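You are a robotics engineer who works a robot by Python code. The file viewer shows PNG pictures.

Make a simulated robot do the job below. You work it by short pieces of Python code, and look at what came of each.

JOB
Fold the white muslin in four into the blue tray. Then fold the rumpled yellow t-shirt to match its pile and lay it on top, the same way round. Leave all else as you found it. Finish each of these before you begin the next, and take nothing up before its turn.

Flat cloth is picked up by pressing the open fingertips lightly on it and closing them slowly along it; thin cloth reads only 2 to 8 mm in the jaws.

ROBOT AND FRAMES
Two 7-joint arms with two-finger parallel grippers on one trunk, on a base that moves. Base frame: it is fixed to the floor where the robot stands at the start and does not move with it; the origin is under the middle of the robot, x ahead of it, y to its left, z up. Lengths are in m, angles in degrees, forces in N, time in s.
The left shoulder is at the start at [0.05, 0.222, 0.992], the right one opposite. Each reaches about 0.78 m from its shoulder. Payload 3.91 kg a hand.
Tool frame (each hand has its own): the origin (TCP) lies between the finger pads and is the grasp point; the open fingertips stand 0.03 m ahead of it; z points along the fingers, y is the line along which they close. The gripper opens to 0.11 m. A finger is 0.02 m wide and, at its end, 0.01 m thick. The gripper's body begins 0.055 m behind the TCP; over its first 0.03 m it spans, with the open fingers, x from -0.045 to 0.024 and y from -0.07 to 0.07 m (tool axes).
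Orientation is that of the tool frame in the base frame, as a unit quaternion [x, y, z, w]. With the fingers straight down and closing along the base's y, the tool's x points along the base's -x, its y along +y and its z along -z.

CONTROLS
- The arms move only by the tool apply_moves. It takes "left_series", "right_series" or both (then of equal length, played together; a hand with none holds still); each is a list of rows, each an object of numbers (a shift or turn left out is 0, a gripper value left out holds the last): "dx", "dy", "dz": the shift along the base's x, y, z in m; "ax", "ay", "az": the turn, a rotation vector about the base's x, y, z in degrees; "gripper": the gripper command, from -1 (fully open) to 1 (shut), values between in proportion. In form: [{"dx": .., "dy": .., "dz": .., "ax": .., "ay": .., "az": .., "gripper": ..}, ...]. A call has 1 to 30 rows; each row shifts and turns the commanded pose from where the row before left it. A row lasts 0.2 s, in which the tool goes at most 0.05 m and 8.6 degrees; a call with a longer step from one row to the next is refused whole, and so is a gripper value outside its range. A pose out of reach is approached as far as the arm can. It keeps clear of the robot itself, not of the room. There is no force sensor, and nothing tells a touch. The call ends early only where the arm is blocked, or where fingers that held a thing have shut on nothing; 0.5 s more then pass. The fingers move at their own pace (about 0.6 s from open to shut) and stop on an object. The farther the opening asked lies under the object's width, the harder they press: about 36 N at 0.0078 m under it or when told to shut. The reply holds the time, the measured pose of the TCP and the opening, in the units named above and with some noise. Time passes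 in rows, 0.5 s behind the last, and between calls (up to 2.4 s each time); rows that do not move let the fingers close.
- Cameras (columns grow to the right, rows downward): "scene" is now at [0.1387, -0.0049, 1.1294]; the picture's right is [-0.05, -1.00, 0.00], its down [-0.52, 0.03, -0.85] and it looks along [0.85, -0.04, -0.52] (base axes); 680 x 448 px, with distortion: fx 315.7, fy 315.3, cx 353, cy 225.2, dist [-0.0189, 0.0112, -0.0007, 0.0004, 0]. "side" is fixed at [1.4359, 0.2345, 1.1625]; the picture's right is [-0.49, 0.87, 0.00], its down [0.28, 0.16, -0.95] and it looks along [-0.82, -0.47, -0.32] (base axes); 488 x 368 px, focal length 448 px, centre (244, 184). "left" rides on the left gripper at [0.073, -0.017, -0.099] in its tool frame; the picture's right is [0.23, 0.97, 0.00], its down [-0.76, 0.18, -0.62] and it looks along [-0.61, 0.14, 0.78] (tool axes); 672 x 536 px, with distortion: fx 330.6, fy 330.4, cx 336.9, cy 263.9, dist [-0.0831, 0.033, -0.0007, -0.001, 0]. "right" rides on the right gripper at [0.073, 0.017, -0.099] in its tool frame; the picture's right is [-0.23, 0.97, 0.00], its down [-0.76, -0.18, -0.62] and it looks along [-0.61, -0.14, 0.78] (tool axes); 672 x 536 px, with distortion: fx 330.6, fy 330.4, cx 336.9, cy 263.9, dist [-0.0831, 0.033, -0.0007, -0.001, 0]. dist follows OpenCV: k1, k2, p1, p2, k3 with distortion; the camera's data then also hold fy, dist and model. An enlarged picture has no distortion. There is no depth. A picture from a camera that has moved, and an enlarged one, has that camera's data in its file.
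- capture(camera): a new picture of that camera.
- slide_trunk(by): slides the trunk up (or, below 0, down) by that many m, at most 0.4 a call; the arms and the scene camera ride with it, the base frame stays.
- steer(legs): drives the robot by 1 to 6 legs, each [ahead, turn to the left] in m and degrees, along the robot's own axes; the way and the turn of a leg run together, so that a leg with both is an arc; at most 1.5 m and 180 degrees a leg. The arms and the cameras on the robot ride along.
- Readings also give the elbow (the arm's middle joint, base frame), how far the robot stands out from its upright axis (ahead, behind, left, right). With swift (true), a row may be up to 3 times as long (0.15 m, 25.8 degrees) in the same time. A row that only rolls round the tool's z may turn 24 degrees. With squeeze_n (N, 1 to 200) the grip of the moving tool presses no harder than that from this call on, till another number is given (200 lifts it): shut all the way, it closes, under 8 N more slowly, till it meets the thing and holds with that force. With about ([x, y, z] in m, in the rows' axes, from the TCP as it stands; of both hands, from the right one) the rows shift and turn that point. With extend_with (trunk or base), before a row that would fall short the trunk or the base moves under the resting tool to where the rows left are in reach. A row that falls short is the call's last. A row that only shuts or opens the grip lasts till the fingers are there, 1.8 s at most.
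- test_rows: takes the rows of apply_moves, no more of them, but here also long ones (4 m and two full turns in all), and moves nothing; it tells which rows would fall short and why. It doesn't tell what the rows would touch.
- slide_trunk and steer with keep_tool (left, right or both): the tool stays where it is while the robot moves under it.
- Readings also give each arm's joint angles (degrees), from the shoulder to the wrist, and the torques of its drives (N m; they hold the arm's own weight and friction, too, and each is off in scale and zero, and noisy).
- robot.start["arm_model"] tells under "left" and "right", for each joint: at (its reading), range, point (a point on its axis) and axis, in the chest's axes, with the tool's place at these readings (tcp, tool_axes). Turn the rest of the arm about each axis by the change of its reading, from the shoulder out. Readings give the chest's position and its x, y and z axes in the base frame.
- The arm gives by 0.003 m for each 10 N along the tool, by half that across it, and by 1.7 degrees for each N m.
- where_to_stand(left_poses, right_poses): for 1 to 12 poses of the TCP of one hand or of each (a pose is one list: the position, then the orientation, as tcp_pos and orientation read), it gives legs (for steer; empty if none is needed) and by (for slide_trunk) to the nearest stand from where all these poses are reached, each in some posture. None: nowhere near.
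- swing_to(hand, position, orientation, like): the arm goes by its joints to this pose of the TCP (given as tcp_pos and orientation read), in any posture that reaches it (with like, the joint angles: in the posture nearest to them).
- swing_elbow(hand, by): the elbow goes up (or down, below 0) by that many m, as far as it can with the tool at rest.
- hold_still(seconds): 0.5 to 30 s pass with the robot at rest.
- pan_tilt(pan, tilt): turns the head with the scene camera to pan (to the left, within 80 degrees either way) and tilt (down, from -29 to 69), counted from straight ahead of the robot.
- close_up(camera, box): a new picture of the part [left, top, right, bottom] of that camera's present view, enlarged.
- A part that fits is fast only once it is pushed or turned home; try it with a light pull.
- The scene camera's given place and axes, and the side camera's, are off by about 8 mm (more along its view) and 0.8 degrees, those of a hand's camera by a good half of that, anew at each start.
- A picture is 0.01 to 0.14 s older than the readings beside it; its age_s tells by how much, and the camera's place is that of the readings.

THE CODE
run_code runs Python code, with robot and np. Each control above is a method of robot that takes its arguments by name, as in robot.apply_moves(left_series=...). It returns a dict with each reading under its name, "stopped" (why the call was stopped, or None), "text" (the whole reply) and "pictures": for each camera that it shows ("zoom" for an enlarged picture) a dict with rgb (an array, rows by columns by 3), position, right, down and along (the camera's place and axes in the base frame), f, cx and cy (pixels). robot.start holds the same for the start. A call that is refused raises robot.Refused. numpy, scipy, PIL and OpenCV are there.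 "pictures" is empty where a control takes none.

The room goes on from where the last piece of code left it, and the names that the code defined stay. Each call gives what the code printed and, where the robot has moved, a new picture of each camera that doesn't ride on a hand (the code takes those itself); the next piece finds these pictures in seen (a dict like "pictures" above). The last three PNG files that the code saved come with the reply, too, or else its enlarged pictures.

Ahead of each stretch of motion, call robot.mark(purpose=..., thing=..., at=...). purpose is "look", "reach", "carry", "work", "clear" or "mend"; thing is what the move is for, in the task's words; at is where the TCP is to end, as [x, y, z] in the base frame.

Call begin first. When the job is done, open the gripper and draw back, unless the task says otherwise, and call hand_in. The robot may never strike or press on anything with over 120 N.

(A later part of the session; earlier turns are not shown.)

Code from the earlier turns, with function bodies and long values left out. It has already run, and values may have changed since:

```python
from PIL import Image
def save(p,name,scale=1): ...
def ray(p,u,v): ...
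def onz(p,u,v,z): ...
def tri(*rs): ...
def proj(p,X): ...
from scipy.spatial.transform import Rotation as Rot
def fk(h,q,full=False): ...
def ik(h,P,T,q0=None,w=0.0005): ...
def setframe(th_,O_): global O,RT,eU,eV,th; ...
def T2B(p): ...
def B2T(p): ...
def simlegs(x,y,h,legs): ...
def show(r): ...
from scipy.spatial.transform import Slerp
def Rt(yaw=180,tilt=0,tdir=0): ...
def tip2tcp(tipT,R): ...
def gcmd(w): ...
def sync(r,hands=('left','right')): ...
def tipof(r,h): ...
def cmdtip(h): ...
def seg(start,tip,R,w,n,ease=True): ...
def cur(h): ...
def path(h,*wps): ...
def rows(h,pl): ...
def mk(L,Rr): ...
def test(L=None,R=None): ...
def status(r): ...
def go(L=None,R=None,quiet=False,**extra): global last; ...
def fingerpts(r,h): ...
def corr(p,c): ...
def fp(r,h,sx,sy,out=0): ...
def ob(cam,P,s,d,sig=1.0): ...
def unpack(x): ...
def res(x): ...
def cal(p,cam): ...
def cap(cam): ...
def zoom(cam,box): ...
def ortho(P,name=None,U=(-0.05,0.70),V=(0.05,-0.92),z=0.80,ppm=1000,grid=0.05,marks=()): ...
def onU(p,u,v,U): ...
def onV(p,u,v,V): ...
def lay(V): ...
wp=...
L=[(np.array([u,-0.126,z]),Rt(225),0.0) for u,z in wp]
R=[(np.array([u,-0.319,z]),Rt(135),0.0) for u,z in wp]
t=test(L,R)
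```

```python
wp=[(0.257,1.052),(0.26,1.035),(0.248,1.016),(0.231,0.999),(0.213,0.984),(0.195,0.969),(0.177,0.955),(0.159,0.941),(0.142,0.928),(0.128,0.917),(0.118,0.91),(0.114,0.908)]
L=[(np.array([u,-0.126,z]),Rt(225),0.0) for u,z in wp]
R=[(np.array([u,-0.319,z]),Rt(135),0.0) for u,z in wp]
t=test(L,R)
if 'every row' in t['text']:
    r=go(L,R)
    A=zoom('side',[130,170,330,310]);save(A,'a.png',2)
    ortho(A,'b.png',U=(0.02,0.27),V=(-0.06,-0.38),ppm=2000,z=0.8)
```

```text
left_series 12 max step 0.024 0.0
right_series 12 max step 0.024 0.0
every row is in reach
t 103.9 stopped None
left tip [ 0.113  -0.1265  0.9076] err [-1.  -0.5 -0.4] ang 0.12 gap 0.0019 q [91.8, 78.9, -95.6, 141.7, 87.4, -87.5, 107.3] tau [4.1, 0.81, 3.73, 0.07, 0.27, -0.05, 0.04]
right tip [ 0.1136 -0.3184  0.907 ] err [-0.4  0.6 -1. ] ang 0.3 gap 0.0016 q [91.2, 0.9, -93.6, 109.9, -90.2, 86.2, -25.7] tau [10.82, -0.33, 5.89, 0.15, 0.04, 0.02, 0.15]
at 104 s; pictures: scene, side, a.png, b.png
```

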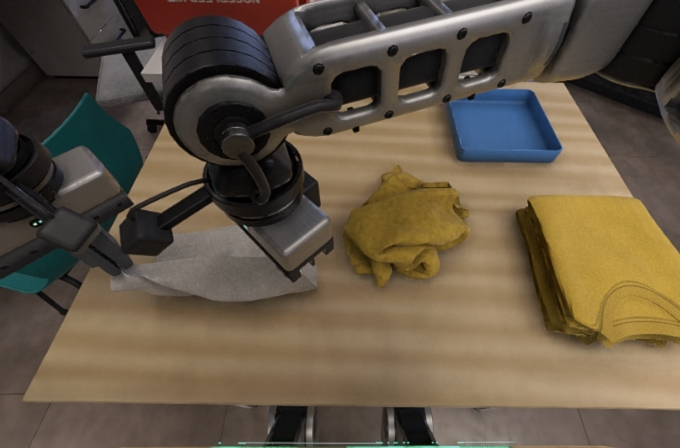

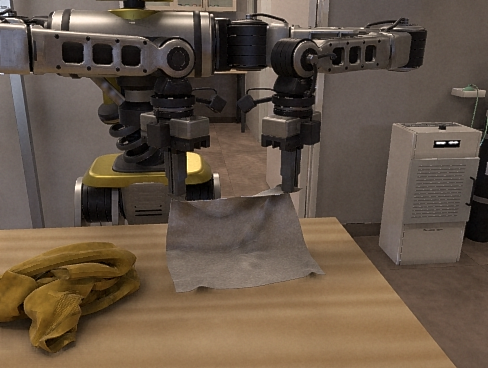

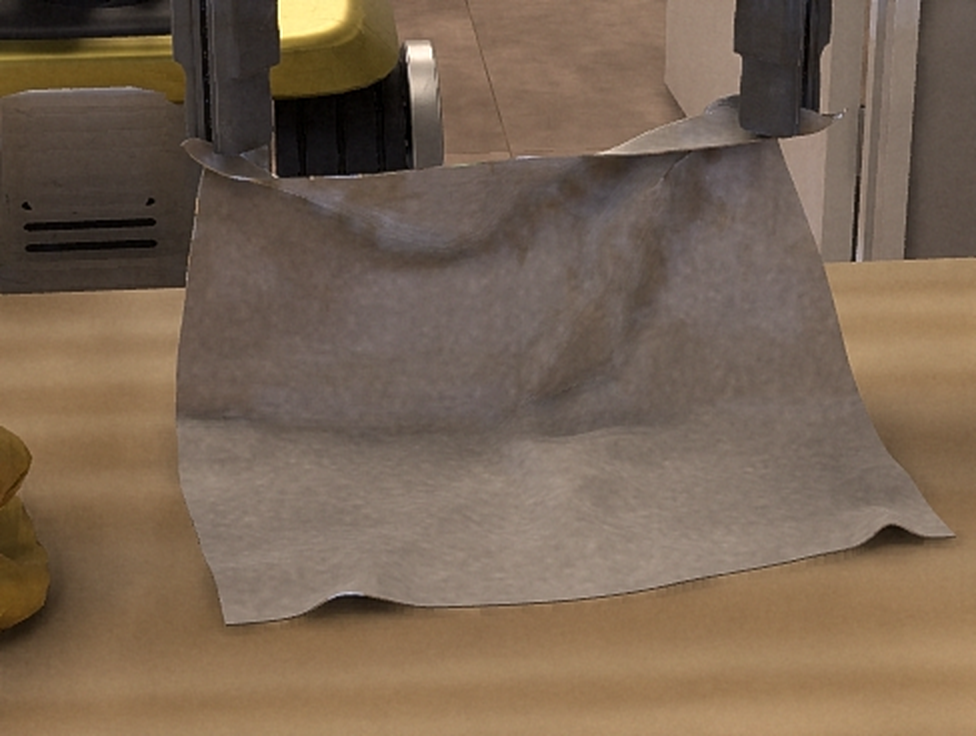

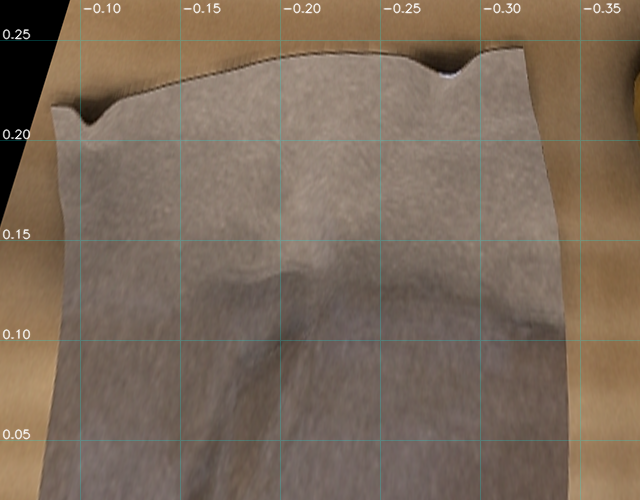

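```python
robot.mark(purpose='work',thing='white muslin',at=list(map(float,T2B([0.225,-0.302,0.835]))))
def foldpath(h,end,R1,ss,zs):
    t0,R0,w0=cur(h);sl=Slerp([0,1],Rot.from_matrix([R0,R1]))
    return [(np.r_[t0[:2]+(np.array(end)-t0[:2])*s,z],sl(s).as_matrix(),w0) for s,z in zip(ss,zs)]
ss=[0.04,0.15,0.31,0.48,0.64,0.78,0.89,0.96,0.99,1.0];zs=[0.906,0.899,0.887,0.873,0.858,0.843,0.829,0.818,0.812,0.81]
L=foldpath('left',(0.202,-0.111),Rt(232),ss,zs);R=foldpath('right',(0.225,-0.302),Rt(142),ss,zs)
t=test(L,R)
if 'every row' in t['text']:
    r=go(L,R)
    A=zoom('side',[140,210,340,310]);save(A,'a.png',2);Zs=zoom('scene',[120,190,350,330])
    kw=dict(U=(0.07,0.29),V=(-0.06,-0.38),ppm=2000,z=0.801)
    Image.fromarray(np.vstack([np.hstack([ortho(Zs,None,**kw),ortho(A,None,**kw)]),np.hstack([ortho(cap('left'),None,**kw),ortho(cap('right'),None,**kw)])])).save('b.png')
```

```text
left_series 10 max step 0.0207 1.19
right_series 10 max step 0.0237 1.19
every row is in reach
t 106.3 stopped None
left tip [ 0.2007 -0.1115  0.8092] err [-1.3 -0.5 -0.8] ang 0.17 gap 0.0019 q [81.2, 66.3, -102.9, 117.6, 76.8, -73.4, 105.0] tau [5.67, 1.04, 4.49, 0.91, 0.18, 0.11, 0.11]
right tip [ 0.2249 -0.3016  0.8095] err [-0.1  0.4 -0.5] ang 0.12 gap 0.0016 q [81.5, -2.4, -101.9, 81.3, -96.8, 77.5, -56.2] tau [12.26, -1.53, 5.42, 0.37, -0.09, -0.12, 0.11]
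at 106 s; pictures: scene, side, a.png, b.png
```

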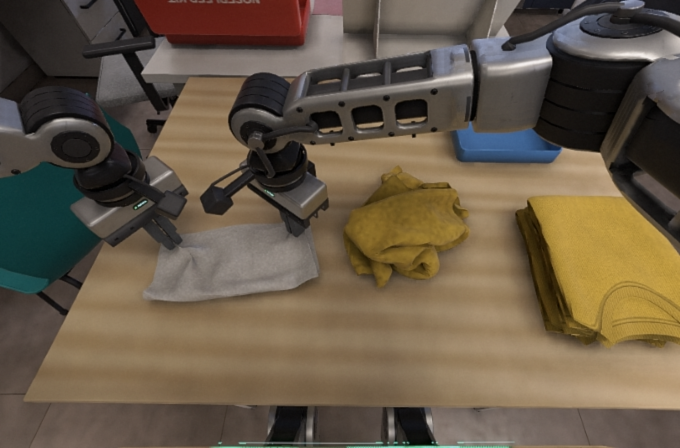

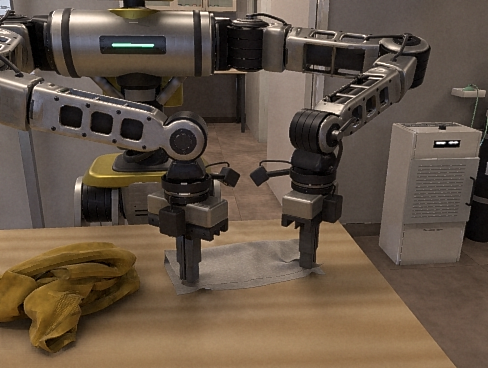

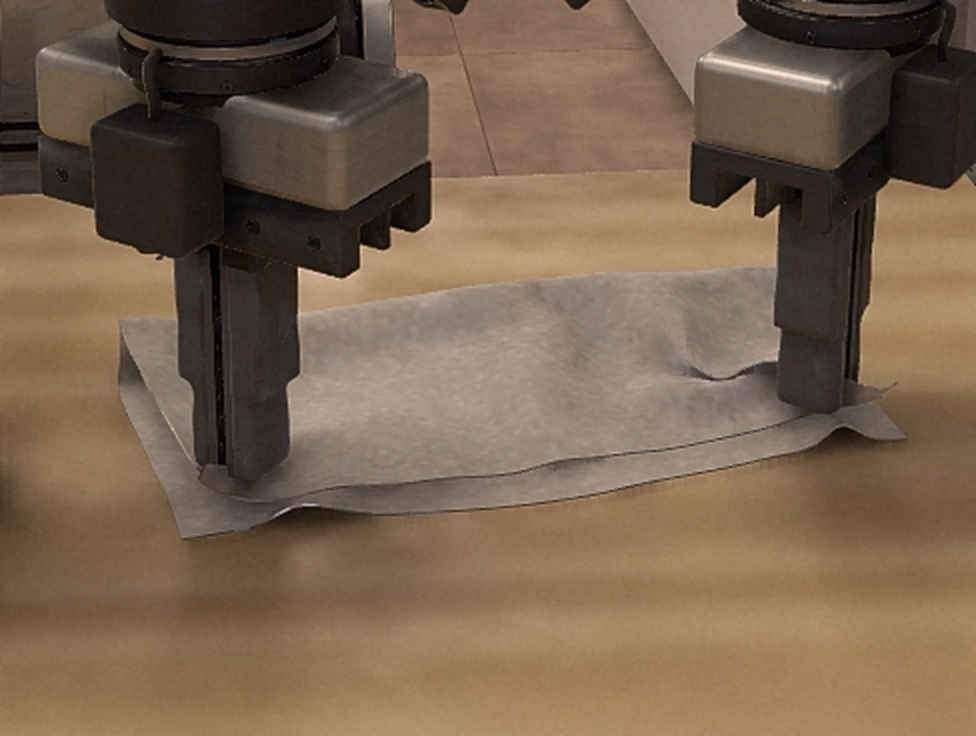

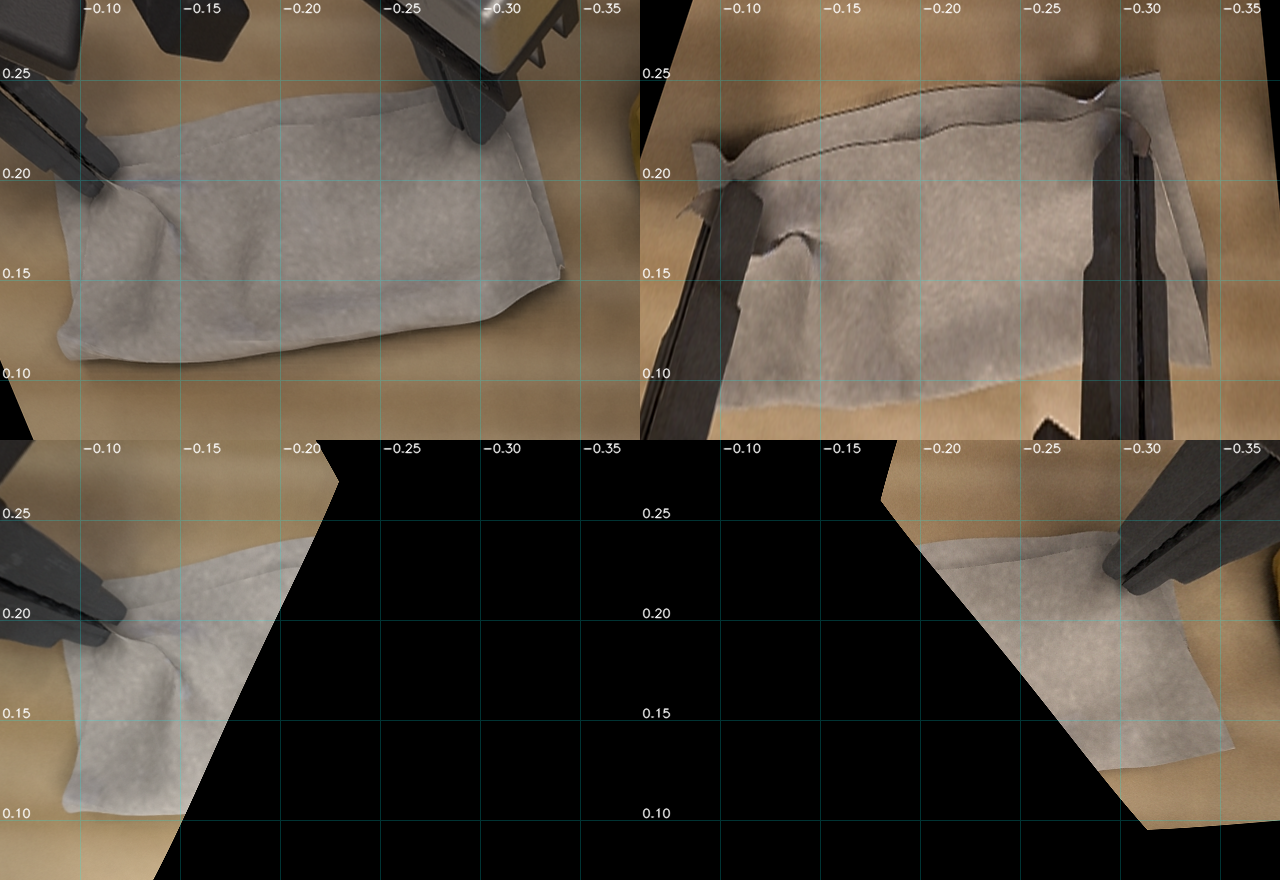

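```python
robot.mark(purpose='clear',thing='white muslin',at=list(map(float,T2B([0.225,-0.30,0.89]))))
L=path('left',([0.205,-0.111,0.8032],None,0.0,2),([0.205,-0.111,0.8032],None,0.03,5,False),([0.2,-0.10,0.86],Rt(220),0.035,4))
R=path('right',([0.228,-0.303,0.803],None,0.0,2),([0.228,-0.303,0.803],None,0.03,5,False),([0.235,-0.305,0.86],Rt(125),0.035,4))
r=go(L,R)
A=zoom('side',[140,210,340,310]);save(A,'a.png',2);Zs=zoom('scene',[120,190,350,330])
def quad(name,kw,P):
    Image.fromarray(np.vstack([np.hstack([ortho(P[0],None,**kw),ortho(P[1],None,**kw)]),np.hstack([ortho(P[2],None,**kw),ortho(P[3],None,**kw)])])).save(name)
quad('b.png',dict(U=(0.07,0.29),V=(-0.06,-0.38),ppm=2000,z=0.801),[Zs,A,cap('left'),cap('right')])
```

```text
t 109.1 stopped None
left tip [ 0.1989 -0.0999  0.8593] err [-1.1  0.1 -0.7] ang 0.09 gap 0.0342 q [86.2, 70.6, -98.8, 120.8, 82.5, -80.1, 90.3] tau [5.4, 1.05, 4.8, 0.86, 0.21, 0.05, 0.08]
right tip [ 0.2346 -0.304   0.8592] err [-0.4  1.  -0.8] ang 0.24 gap 0.0342 q [86.0, -1.0, -97.4, 82.8, -93.1, 82.2, -40.4] tau [13.17, -0.12, 5.63, 0.15, -0.06, -0.03, 0.11]
at 109 s; pictures: scene, side, a.png, b.png
```

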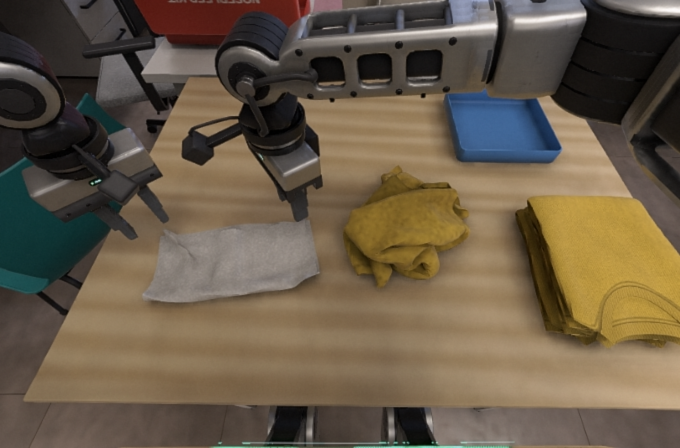

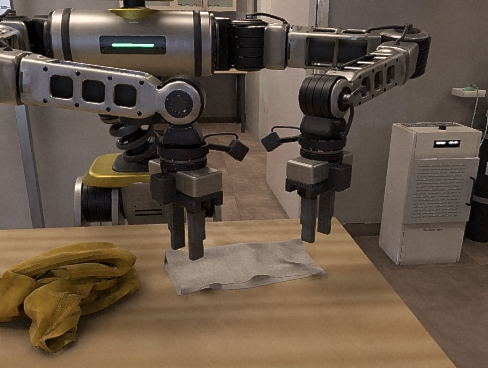

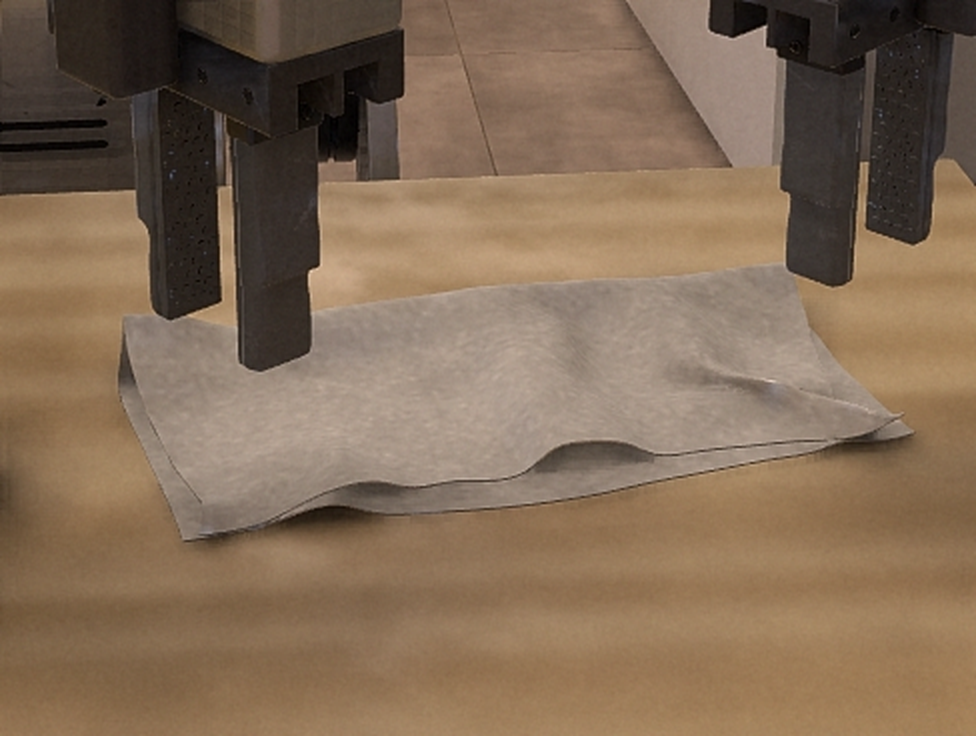

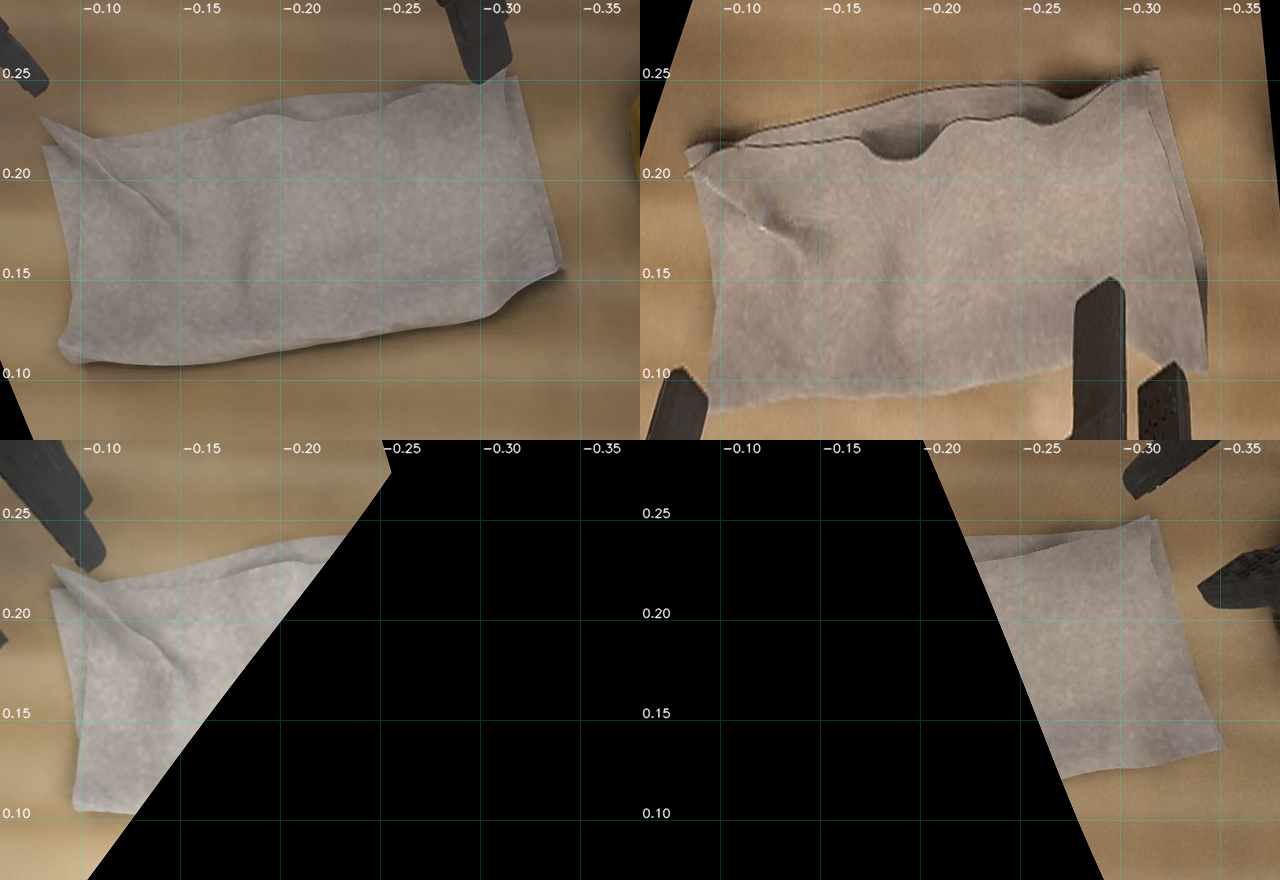

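```python
a=9.9;ea=np.array([np.cos(np.radians(a)),np.sin(np.radians(a))])
mid0=np.array([0.119,-0.221])
pf=mid0+ea*0.0975;pn=mid0+ea*0.019
print(pf,pn)
RN=Rt(180+a,18,a);RF=Rt(a,0,0)
L=path('left',([0.15,-0.17,0.86],Rt(200,10,a),0.036,6),([*pn,0.825],RN,0.036,9))
R=path('right',([0.245,-0.27,0.865],Rt(80),0.036,6),([*pf,0.825],RF,0.036,9))
t=test(L,R)
L2=L+seg(L[-1],[*pn,0.802],None,None,3);R2=R+seg(R[-1],[*pf,0.799],None,None,3)
t=test(L2,R2)
```

```text
[ 0.215  -0.2042] [ 0.1377 -0.2177]
left_series 15 max step 0.0187 4.65
right_series 15 max step 0.0118 9.98
every row is in reach
left_series 18 max step 0.0187 4.65
right_series 18 max step 0.0118 9.98
every row is in reach
at 109 s; pictures: scene, side
```

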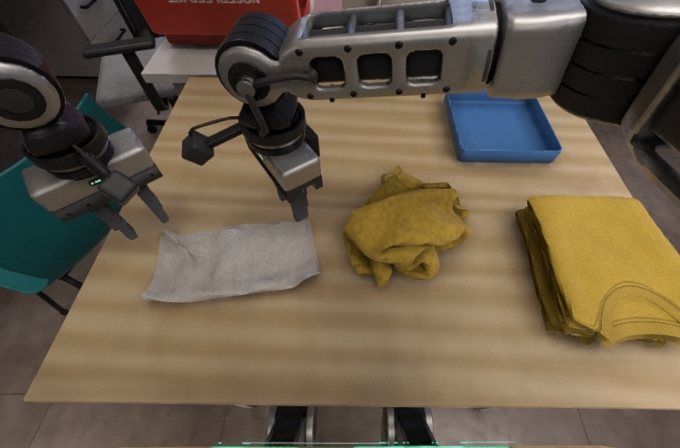

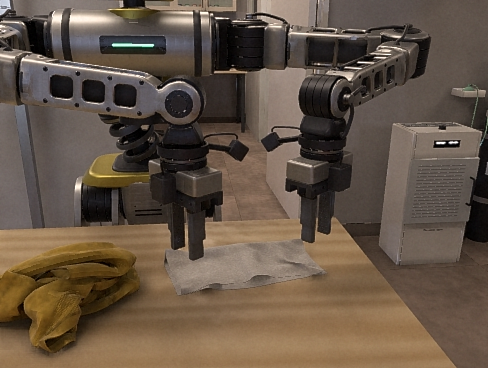

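```python
from scipy.spatial import cKDTree
def boxpts(x,y,z,st=0.006):
    g=[np.linspace(a,b,max(2,int(abs(b-a)/st)+1)) for a,b in (x,y,z)]
    P=np.stack(np.meshgrid(*g,indexing='ij'),-1)
    m=np.zeros(P.shape[:3],bool);m[[0,-1]]=1;m[:,[0,-1]]=1;m[:,:,[0,-1]]=1
    return P[m]
def handpts(h,w):
    s=-1 if h=='left' else 1
    ps=[boxpts((-.01,.01),(w/2,w/2+.011),(0.005,.03)),boxpts((-.01,.01),(-w/2-.011,-w/2),(0.005,.03)),
        boxpts((-.011,.011),(w/2,w/2+.016),(-.055,.005)),boxpts((-.011,.011),(-w/2-.016,-w/2),(-.055,.005)),
        boxpts((-.022,.024),(-.057,.057),(-.107,-.055)),boxpts((-.045,-.02),(-.018,.018),(-.098,-.055)),
        boxpts((0.06,0.105),(s*.019-.02,s*.019+.02),(-.132,-.088)),boxpts((0.03,0.07),(-.005+s*.01,.015*s+.005),(-.145,-.115))]
    an=np.linspace(0,2*np.pi,30)
    for z in np.arange(-.107,-.16,-.006): ps.append(np.stack([.035*np.cos(an),.035*np.sin(an),an*0+z],1))
    for e in np.linspace(-1.4,1.4,14): ps.append(np.stack([.05*np.cos(an)*np.cos(e),.05*np.sin(an)*np.cos(e),an*0-.19+.05*np.sin(e)],1))
    return np.vstack(ps)
def handT(h,st):
    t,R,w=st;return B2T(tip2tcp(t,R)+handpts(h,w)@R.T)
def clear(L,R):
    n=len(L or R);L=L or [cur('left')]*n;R=R or [cur('right')]*n
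    o=[]
    for l,r_ in zip(L,R):
        o.append(cKDTree(handT('left',l)).query(handT('right',r_))[0].min())
    return (np.array(o)*1000).round().astype(int)
L=path('left',([0.14,-0.14,0.86],Rt(200,12,a),0.036,7),([*pn,0.825],RN,0.036,9))
R=path('right',([0.25,-0.28,0.865],Rt(62),0.036,9),([*pf,0.825],RF,0.036,7))
print(clear(L,R));t=test(L,R)
```

```text
[30 31 32 37 65 73 67 62 60 51 35 31 22 16 16 17]
left_series 16 max step 0.0142 4.26
right_series 16 max step 0.0169 9.52
left hand would fall short: row 8, 9, 10, 11, 12, 13, 14 (row 8: joint 4 at its end (1 is at the shoulder); short by 0.006 m and 1.0 degrees; another posture of the arm reaches the last pose; with extend_with the robot looks for a place from which the rows are in reach)
at 109 s; pictures: scene, side
```

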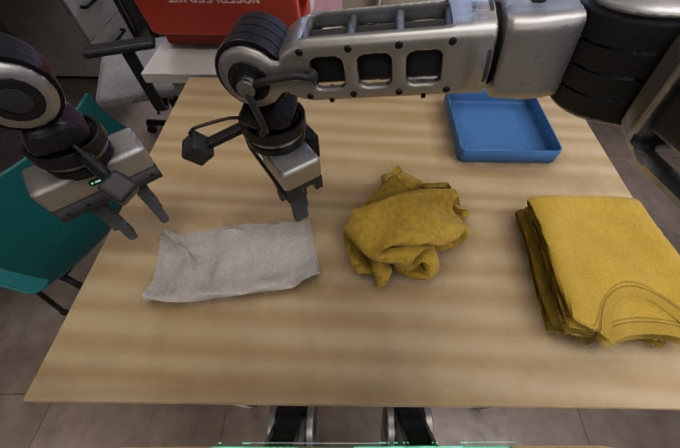

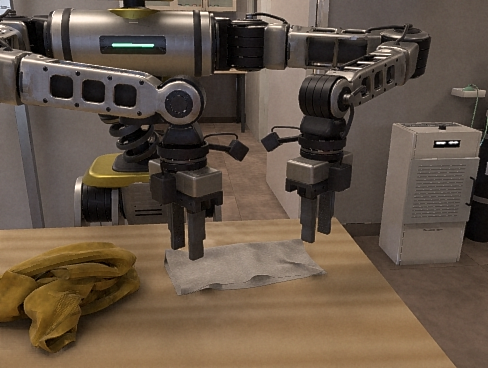

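```python
robot.mark(purpose='reach',thing='white muslin',at=list(map(float,T2B([*pf,0.83]))))
L=path('left',([0.152,-0.14,0.838],Rt(200,10,a),0.036,7),([*pn,0.822],RN,0.036,10))
R=path('right',([0.25,-0.28,0.865],Rt(62),0.036,10),([*pf,0.822],RF,0.036,7))
print(clear(L,R));t=test(L,R)
if 'every row' in t['text']:
    r=go(L,R)
    A=zoom('side',[140,130,340,310]);save(A,'a.png',2);Zs=zoom('scene',[120,190,350,330])
    quad('b.png',dict(U=(0.07,0.29),V=(-0.06,-0.38),ppm=2000,z=0.802,marks=[pn,pf]),[Zs,A,cap('left'),cap('right')])
```

```text
[30 29 29 30 47 74 65 57 52 51 44 30 26 19 14 15 17]
left_series 17 max step 0.0129 4.08
right_series 17 max step 0.0171 9.52
every row is in reach
Traceback (most recent call last):
  File "code51", line 7, in <module>
    r=go(L,R)
  File "code9", line 67, in go
    r=robot.apply_moves(**mk(l,rr),**extra)
Refused: row 13 steps farther than a row can; nothing moved
at 109 s; pictures: scene, side
```

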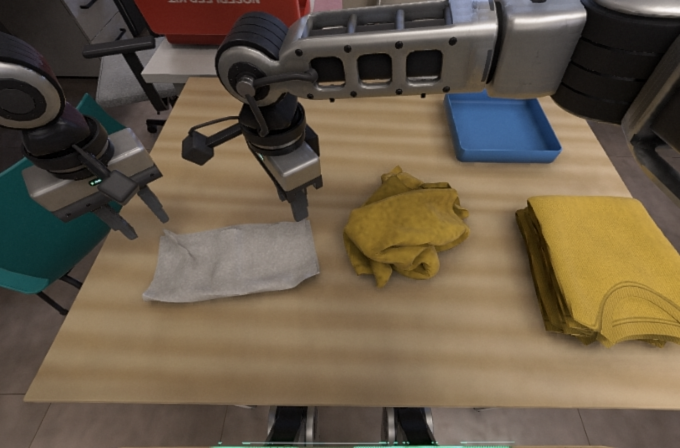

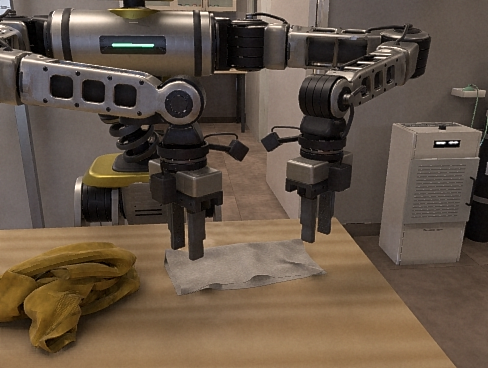

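```python
L=path('left',([0.152,-0.14,0.838],Rt(200,10,a),0.036,7),([*pn,0.822],RN,0.036,10))
R=path('right',([0.25,-0.28,0.865],Rt(62),0.036,9,False),([*pf,0.822],RF,0.036,8))
print(clear(L,R));t=test(L,R)
if 'every row' in t['text']:
    r=go(L,R)
    A=zoom('side',[140,130,340,310]);save(A,'a.png',2);Zs=zoom('scene',[120,190,350,330])
    quad('b.png',dict(U=(0.07,0.29),V=(-0.06,-0.38),ppm=2000,z=0.802,marks=[pn,pf]),[Zs,A,cap('left'),cap('right')])
```

```text
[30 29 30 33 53 72 64 56 52 46 35 26 17 21 13 15 17]
left_series 17 max step 0.0129 4.08
right_series 17 max step 0.0148 8.24
every row is in reach
t 113.0 stopped None
left tip [ 0.1368 -0.2176  0.8214] err [-0.9  0.1 -0.6] ang 0.28 gap 0.0342 q [77.0, 51.5, -109.3, 143.7, 43.5, -85.0, 107.8] tau [5.09, 0.76, 3.38, 2.44, 0.04, -0.09, 0.13]
right tip [ 0.2148 -0.2039  0.8215] err [-0.2  0.4 -0.5] ang 0.31 gap 0.0342 q [79.0, -22.0, -98.3, 57.8, -96.2, 81.1, 71.5] tau [11.47, -2.35, 4.34, 0.48, -0.08, 0.04, 0.15]
at 113 s; pictures: scene, side, a.png, b.png
```

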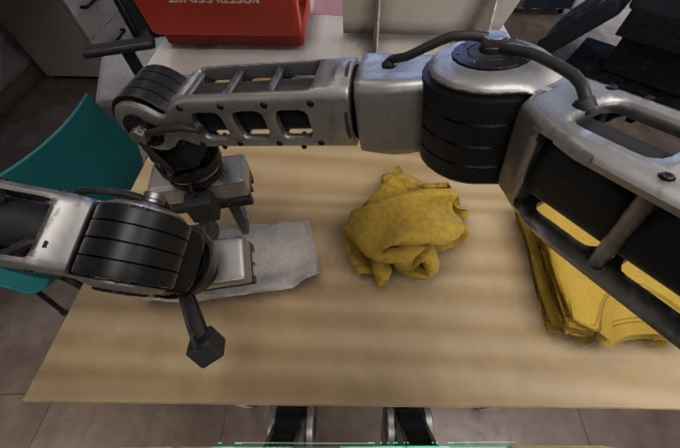

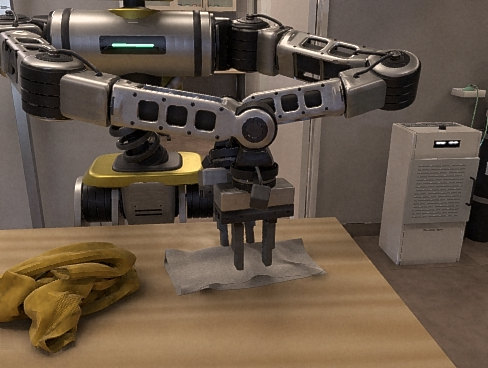

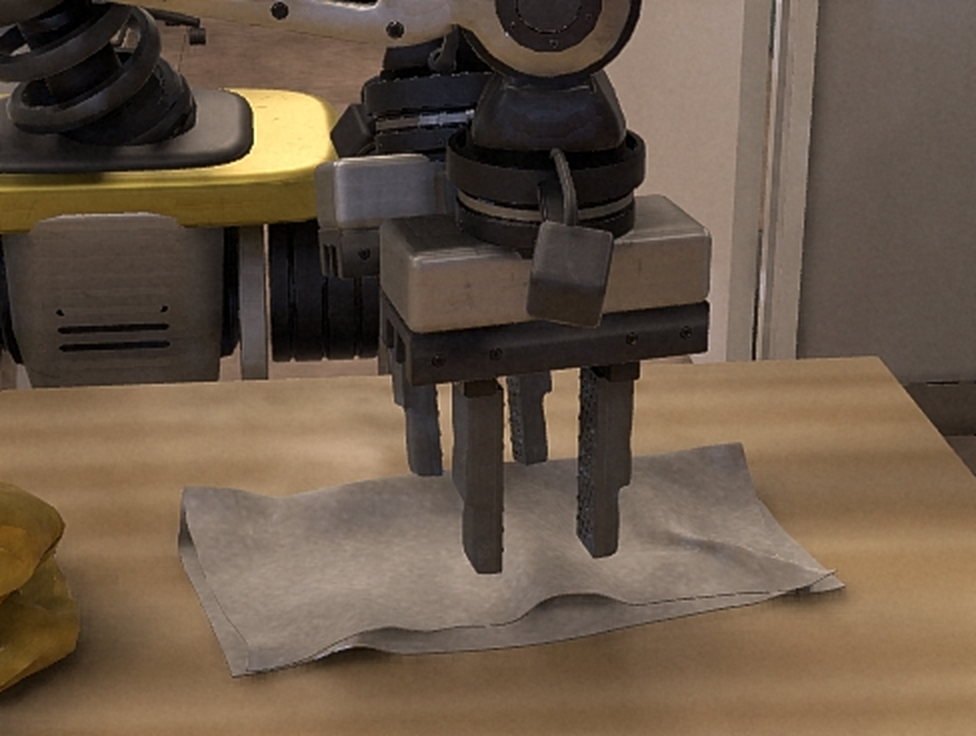

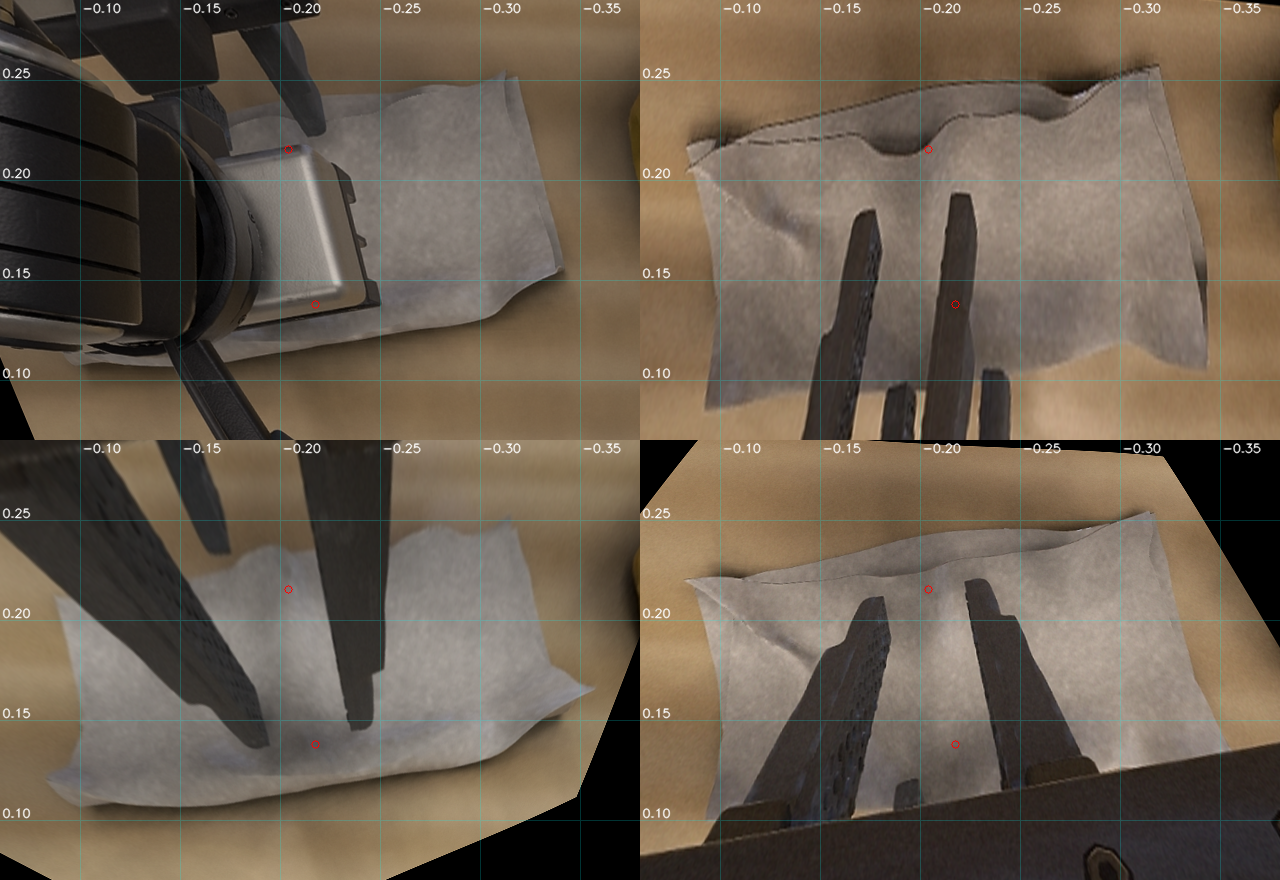

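```python
robot.mark(purpose='work',thing='white muslin',at=list(map(float,T2B([*pf,0.83]))))
L=path('left',([*pn,0.803],None,0.037,4),(None,None,None,1),([*pn,0.803],None,0.0,11,False),(None,None,None,2))
R=path('right',([*pf,0.799],None,0.037,4),(None,None,None,1),([*pf,0.7993],None,0.0,11,False),(None,None,None,2))
t=test(L,R)
if 'every row' in t['text']:
    r=go(L,R)
    A=zoom('side',[160,220,320,310]);save(A,'a.png',2);save(cap('left'),'b.png');save(cap('right'),'c.png')
```

```text
left_series 18 max step 0.0057 0.0
right_series 18 max step 0.0069 0.0
every row is in reach
t 118.7 stopped None
left tip [ 0.1372 -0.2183  0.8044] err [-0.5 -0.6  1.4] ang 0.54 gap 0.0019 q [74.1, 50.9, -110.4, 141.7, 39.6, -83.9, 108.4] tau [4.15, 0.8, 2.05, 2.87, 0.57, 0.21, 0.09]
right tip [ 0.2147 -0.2035  0.8004] err [-0.3  0.7  1.1] ang 0.2 gap 0.0019 q [76.7, -22.7, -100.3, 55.8, -97.5, 79.0, 70.8] tau [10.05, -2.23, 3.32, 0.42, -0.03, -0.2, 0.08]
at 119 s; pictures: scene, side, a.png, b.png, c.png
```

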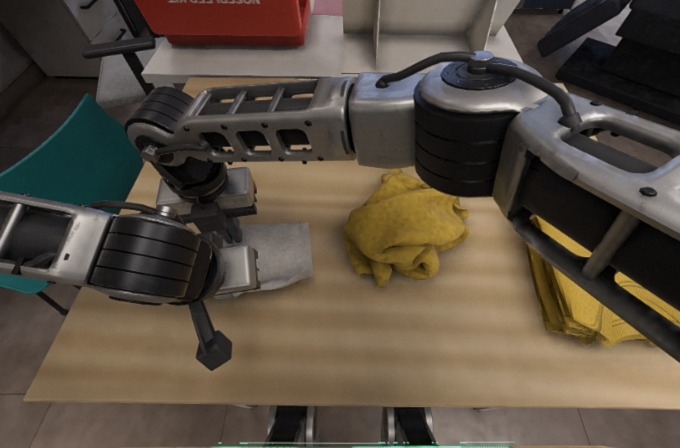

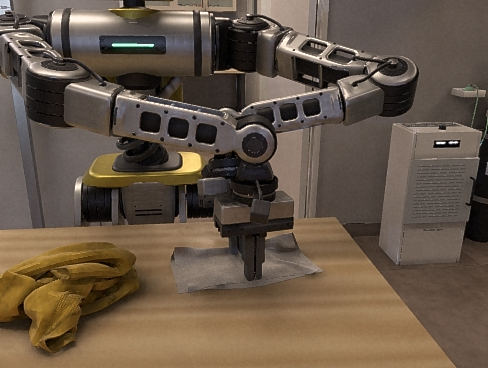

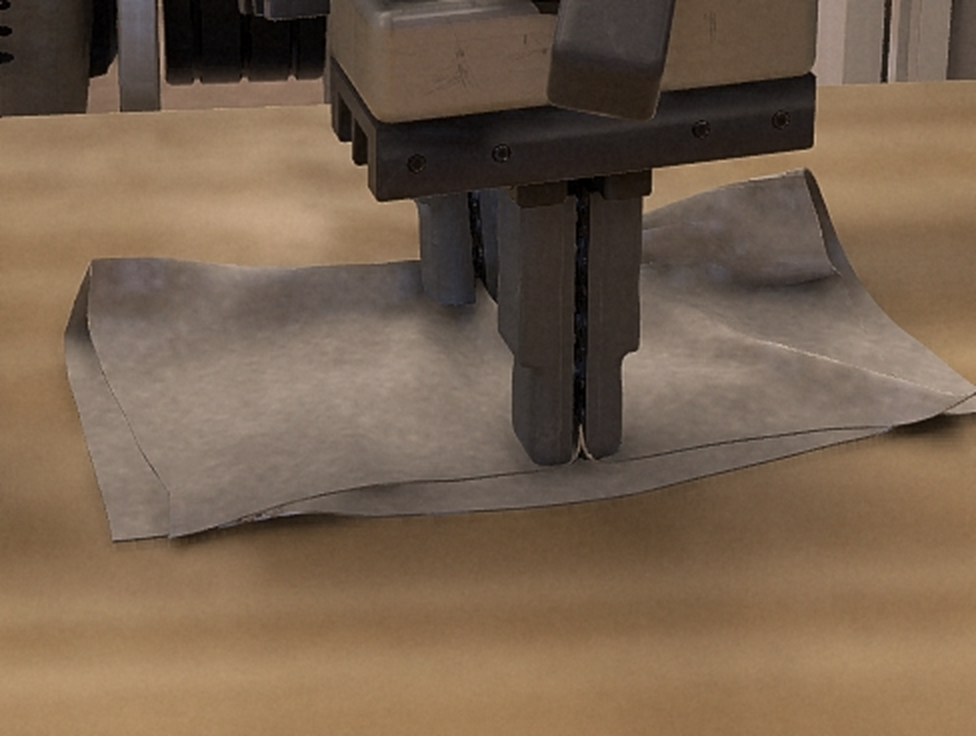

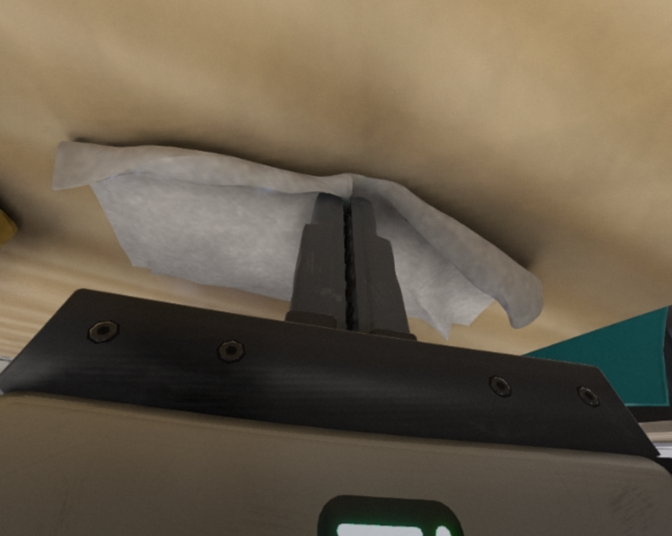

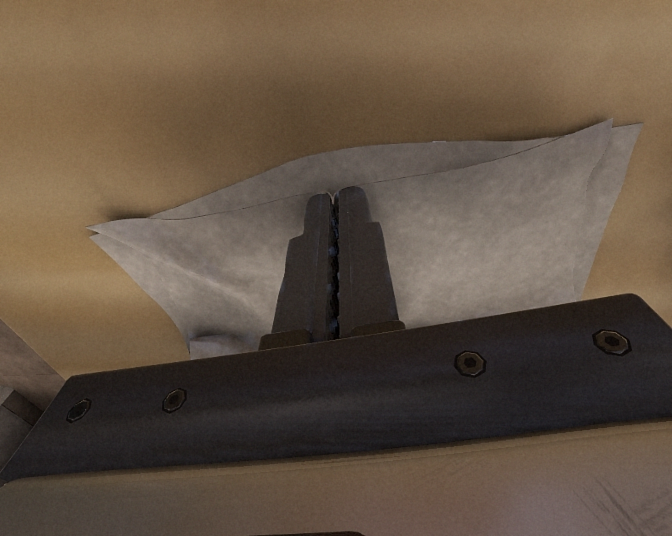

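```python
robot.mark(purpose='mend',thing='white muslin',at=list(map(float,T2B([0.228,-0.222,0.83]))))
sh=np.array([0.002,-0.02])
pn2=pn+sh;pf2=pf+sh
RF=Rt(a,5,a+180)
L=path('left',([*pn2,0.8035],None,0.0,4),([*pn2,0.8035],None,0.036,6,False),([*(pn2-ea*0.006),0.822],Rt(180+a,14,a),0.04,4))
R=path('right',([*pf2,0.7998],None,0.0,4),([*pf2,0.7998],None,0.036,6,False),([*(pf2+ea*0.014),0.818],RF,0.04,4))
print(clear(L,R));t=test(L,R)
if 'every row' in t['text']:
    r=go(L,R)
    A=zoom('side',[140,210,340,310]);save(A,'a.png',2);Zs=zoom('scene',[120,190,350,330])
    quad('b.png',dict(U=(0.07,0.29),V=(-0.08,-0.40),ppm=2000,z=0.801,marks=[pn2-ea*0.006,pf2+ea*0.014]),[Zs,A,cap('left'),cap('right')])
```

```text
[17 17 17 17 17 17 17 17 17 17 21 28 34 39]
left_series 14 max step 0.0061 1.21
right_series 14 max step 0.0074 1.51
every row is in reach
t 122.5 stopped None
left tip [ 0.1329 -0.239   0.8217] err [-0.9 -0.2 -0.3] ang 0.17 gap 0.0394 q [76.7, 46.8, -106.0, 141.0, 50.7, -85.7, 108.5] tau [5.58, 1.46, 3.7, 2.77, -0.1, -0.19, 0.06]
right tip [ 0.231  -0.2216  0.8173] err [ 0.2  0.2 -0.7] ang 0.32 gap 0.0394 q [78.1, -20.8, -97.0, 52.2, -92.6, 83.2, 64.0] tau [13.05, -2.07, 4.27, 0.87, -0.04, 0.0, 0.14]
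at 122 s; pictures: scene, side, a.png, b.png
```

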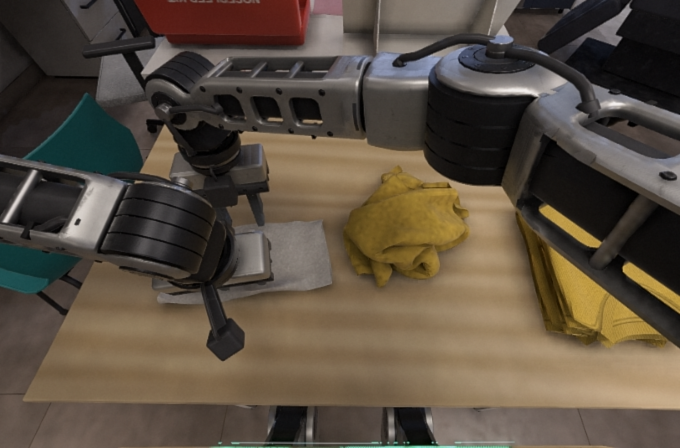

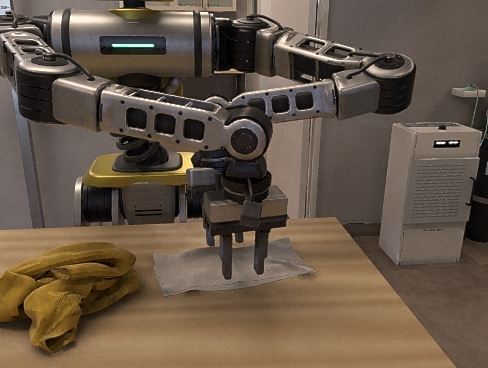

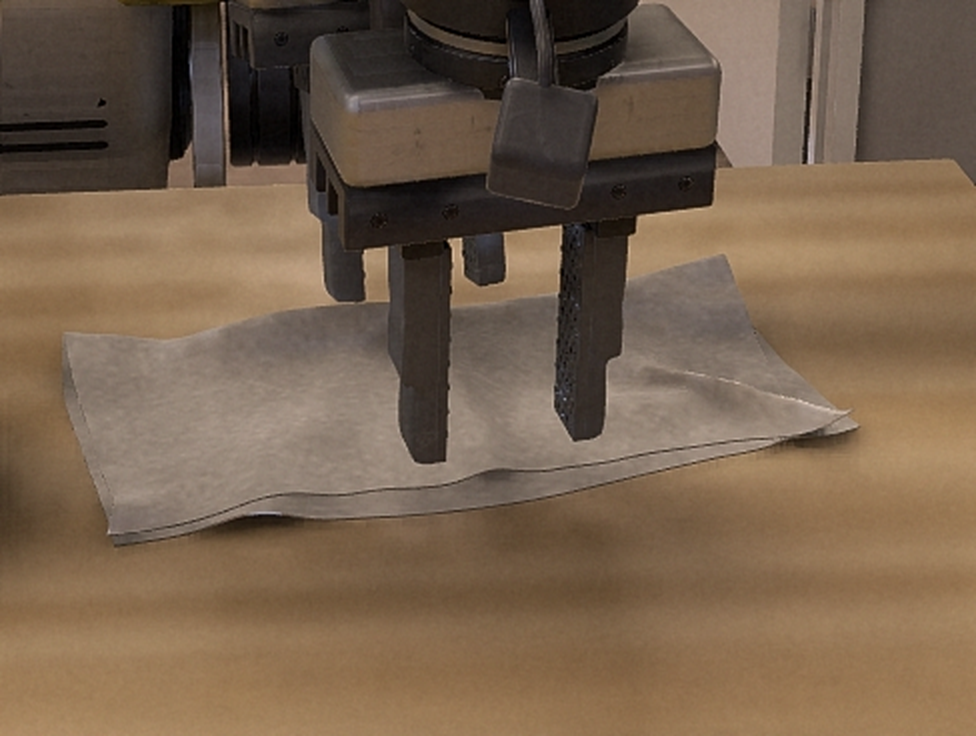

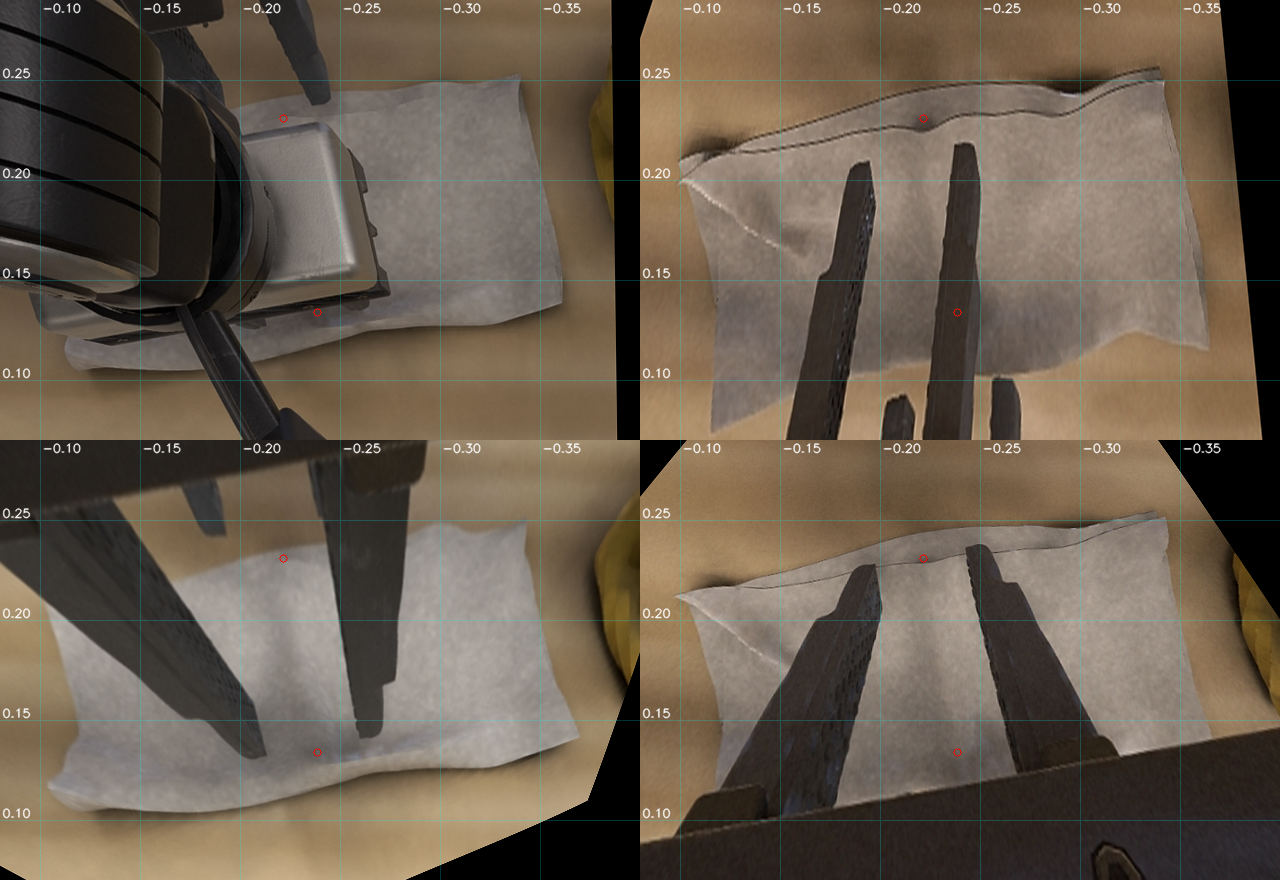

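```python
robot.mark(purpose='work',thing='white muslin',at=list(map(float,T2B([0.23,-0.2212,0.83]))))
pf3=np.array([0.2295,-0.2212])
R=path('right',([*pf3,0.798],None,0.039,4),(None,None,None,1),([*pf3,0.7984],None,0.0,11,False),(None,None,None,2))
t=test(None,R)
if 'every row' in t['text']:
    r=go(None,R)
    A=zoom('side',[150,220,320,310]);save(A,'a.png',2);save(cap('left'),'b.png');save(zoom('right',[170,60,490,315]),'c.png')
```

```text
right_series 18 max step 0.0061 0.0
every row is in reach
t 128.0 stopped None
left tip [ 0.1327 -0.2387  0.8217] err [-1.1  0.  -0.3] ang 0.17 gap 0.0394 q [76.6, 46.9, -106.0, 141.0, 50.6, -85.7, 108.5] tau [5.59, 0.98, 3.4, 2.64, 0.01, -0.09, 0.1]
right tip [ 0.2301 -0.2203  0.8006] err [0.6 0.9 2.2] ang 0.32 gap 0.0022 q [76.2, -21.6, -98.3, 50.3, -93.5, 81.5, 63.6] tau [9.5, -2.0, 2.53, 0.68, 0.15, 0.0, 0.1]
at 128 s; pictures: scene, side, a.png, b.png, c.png
```

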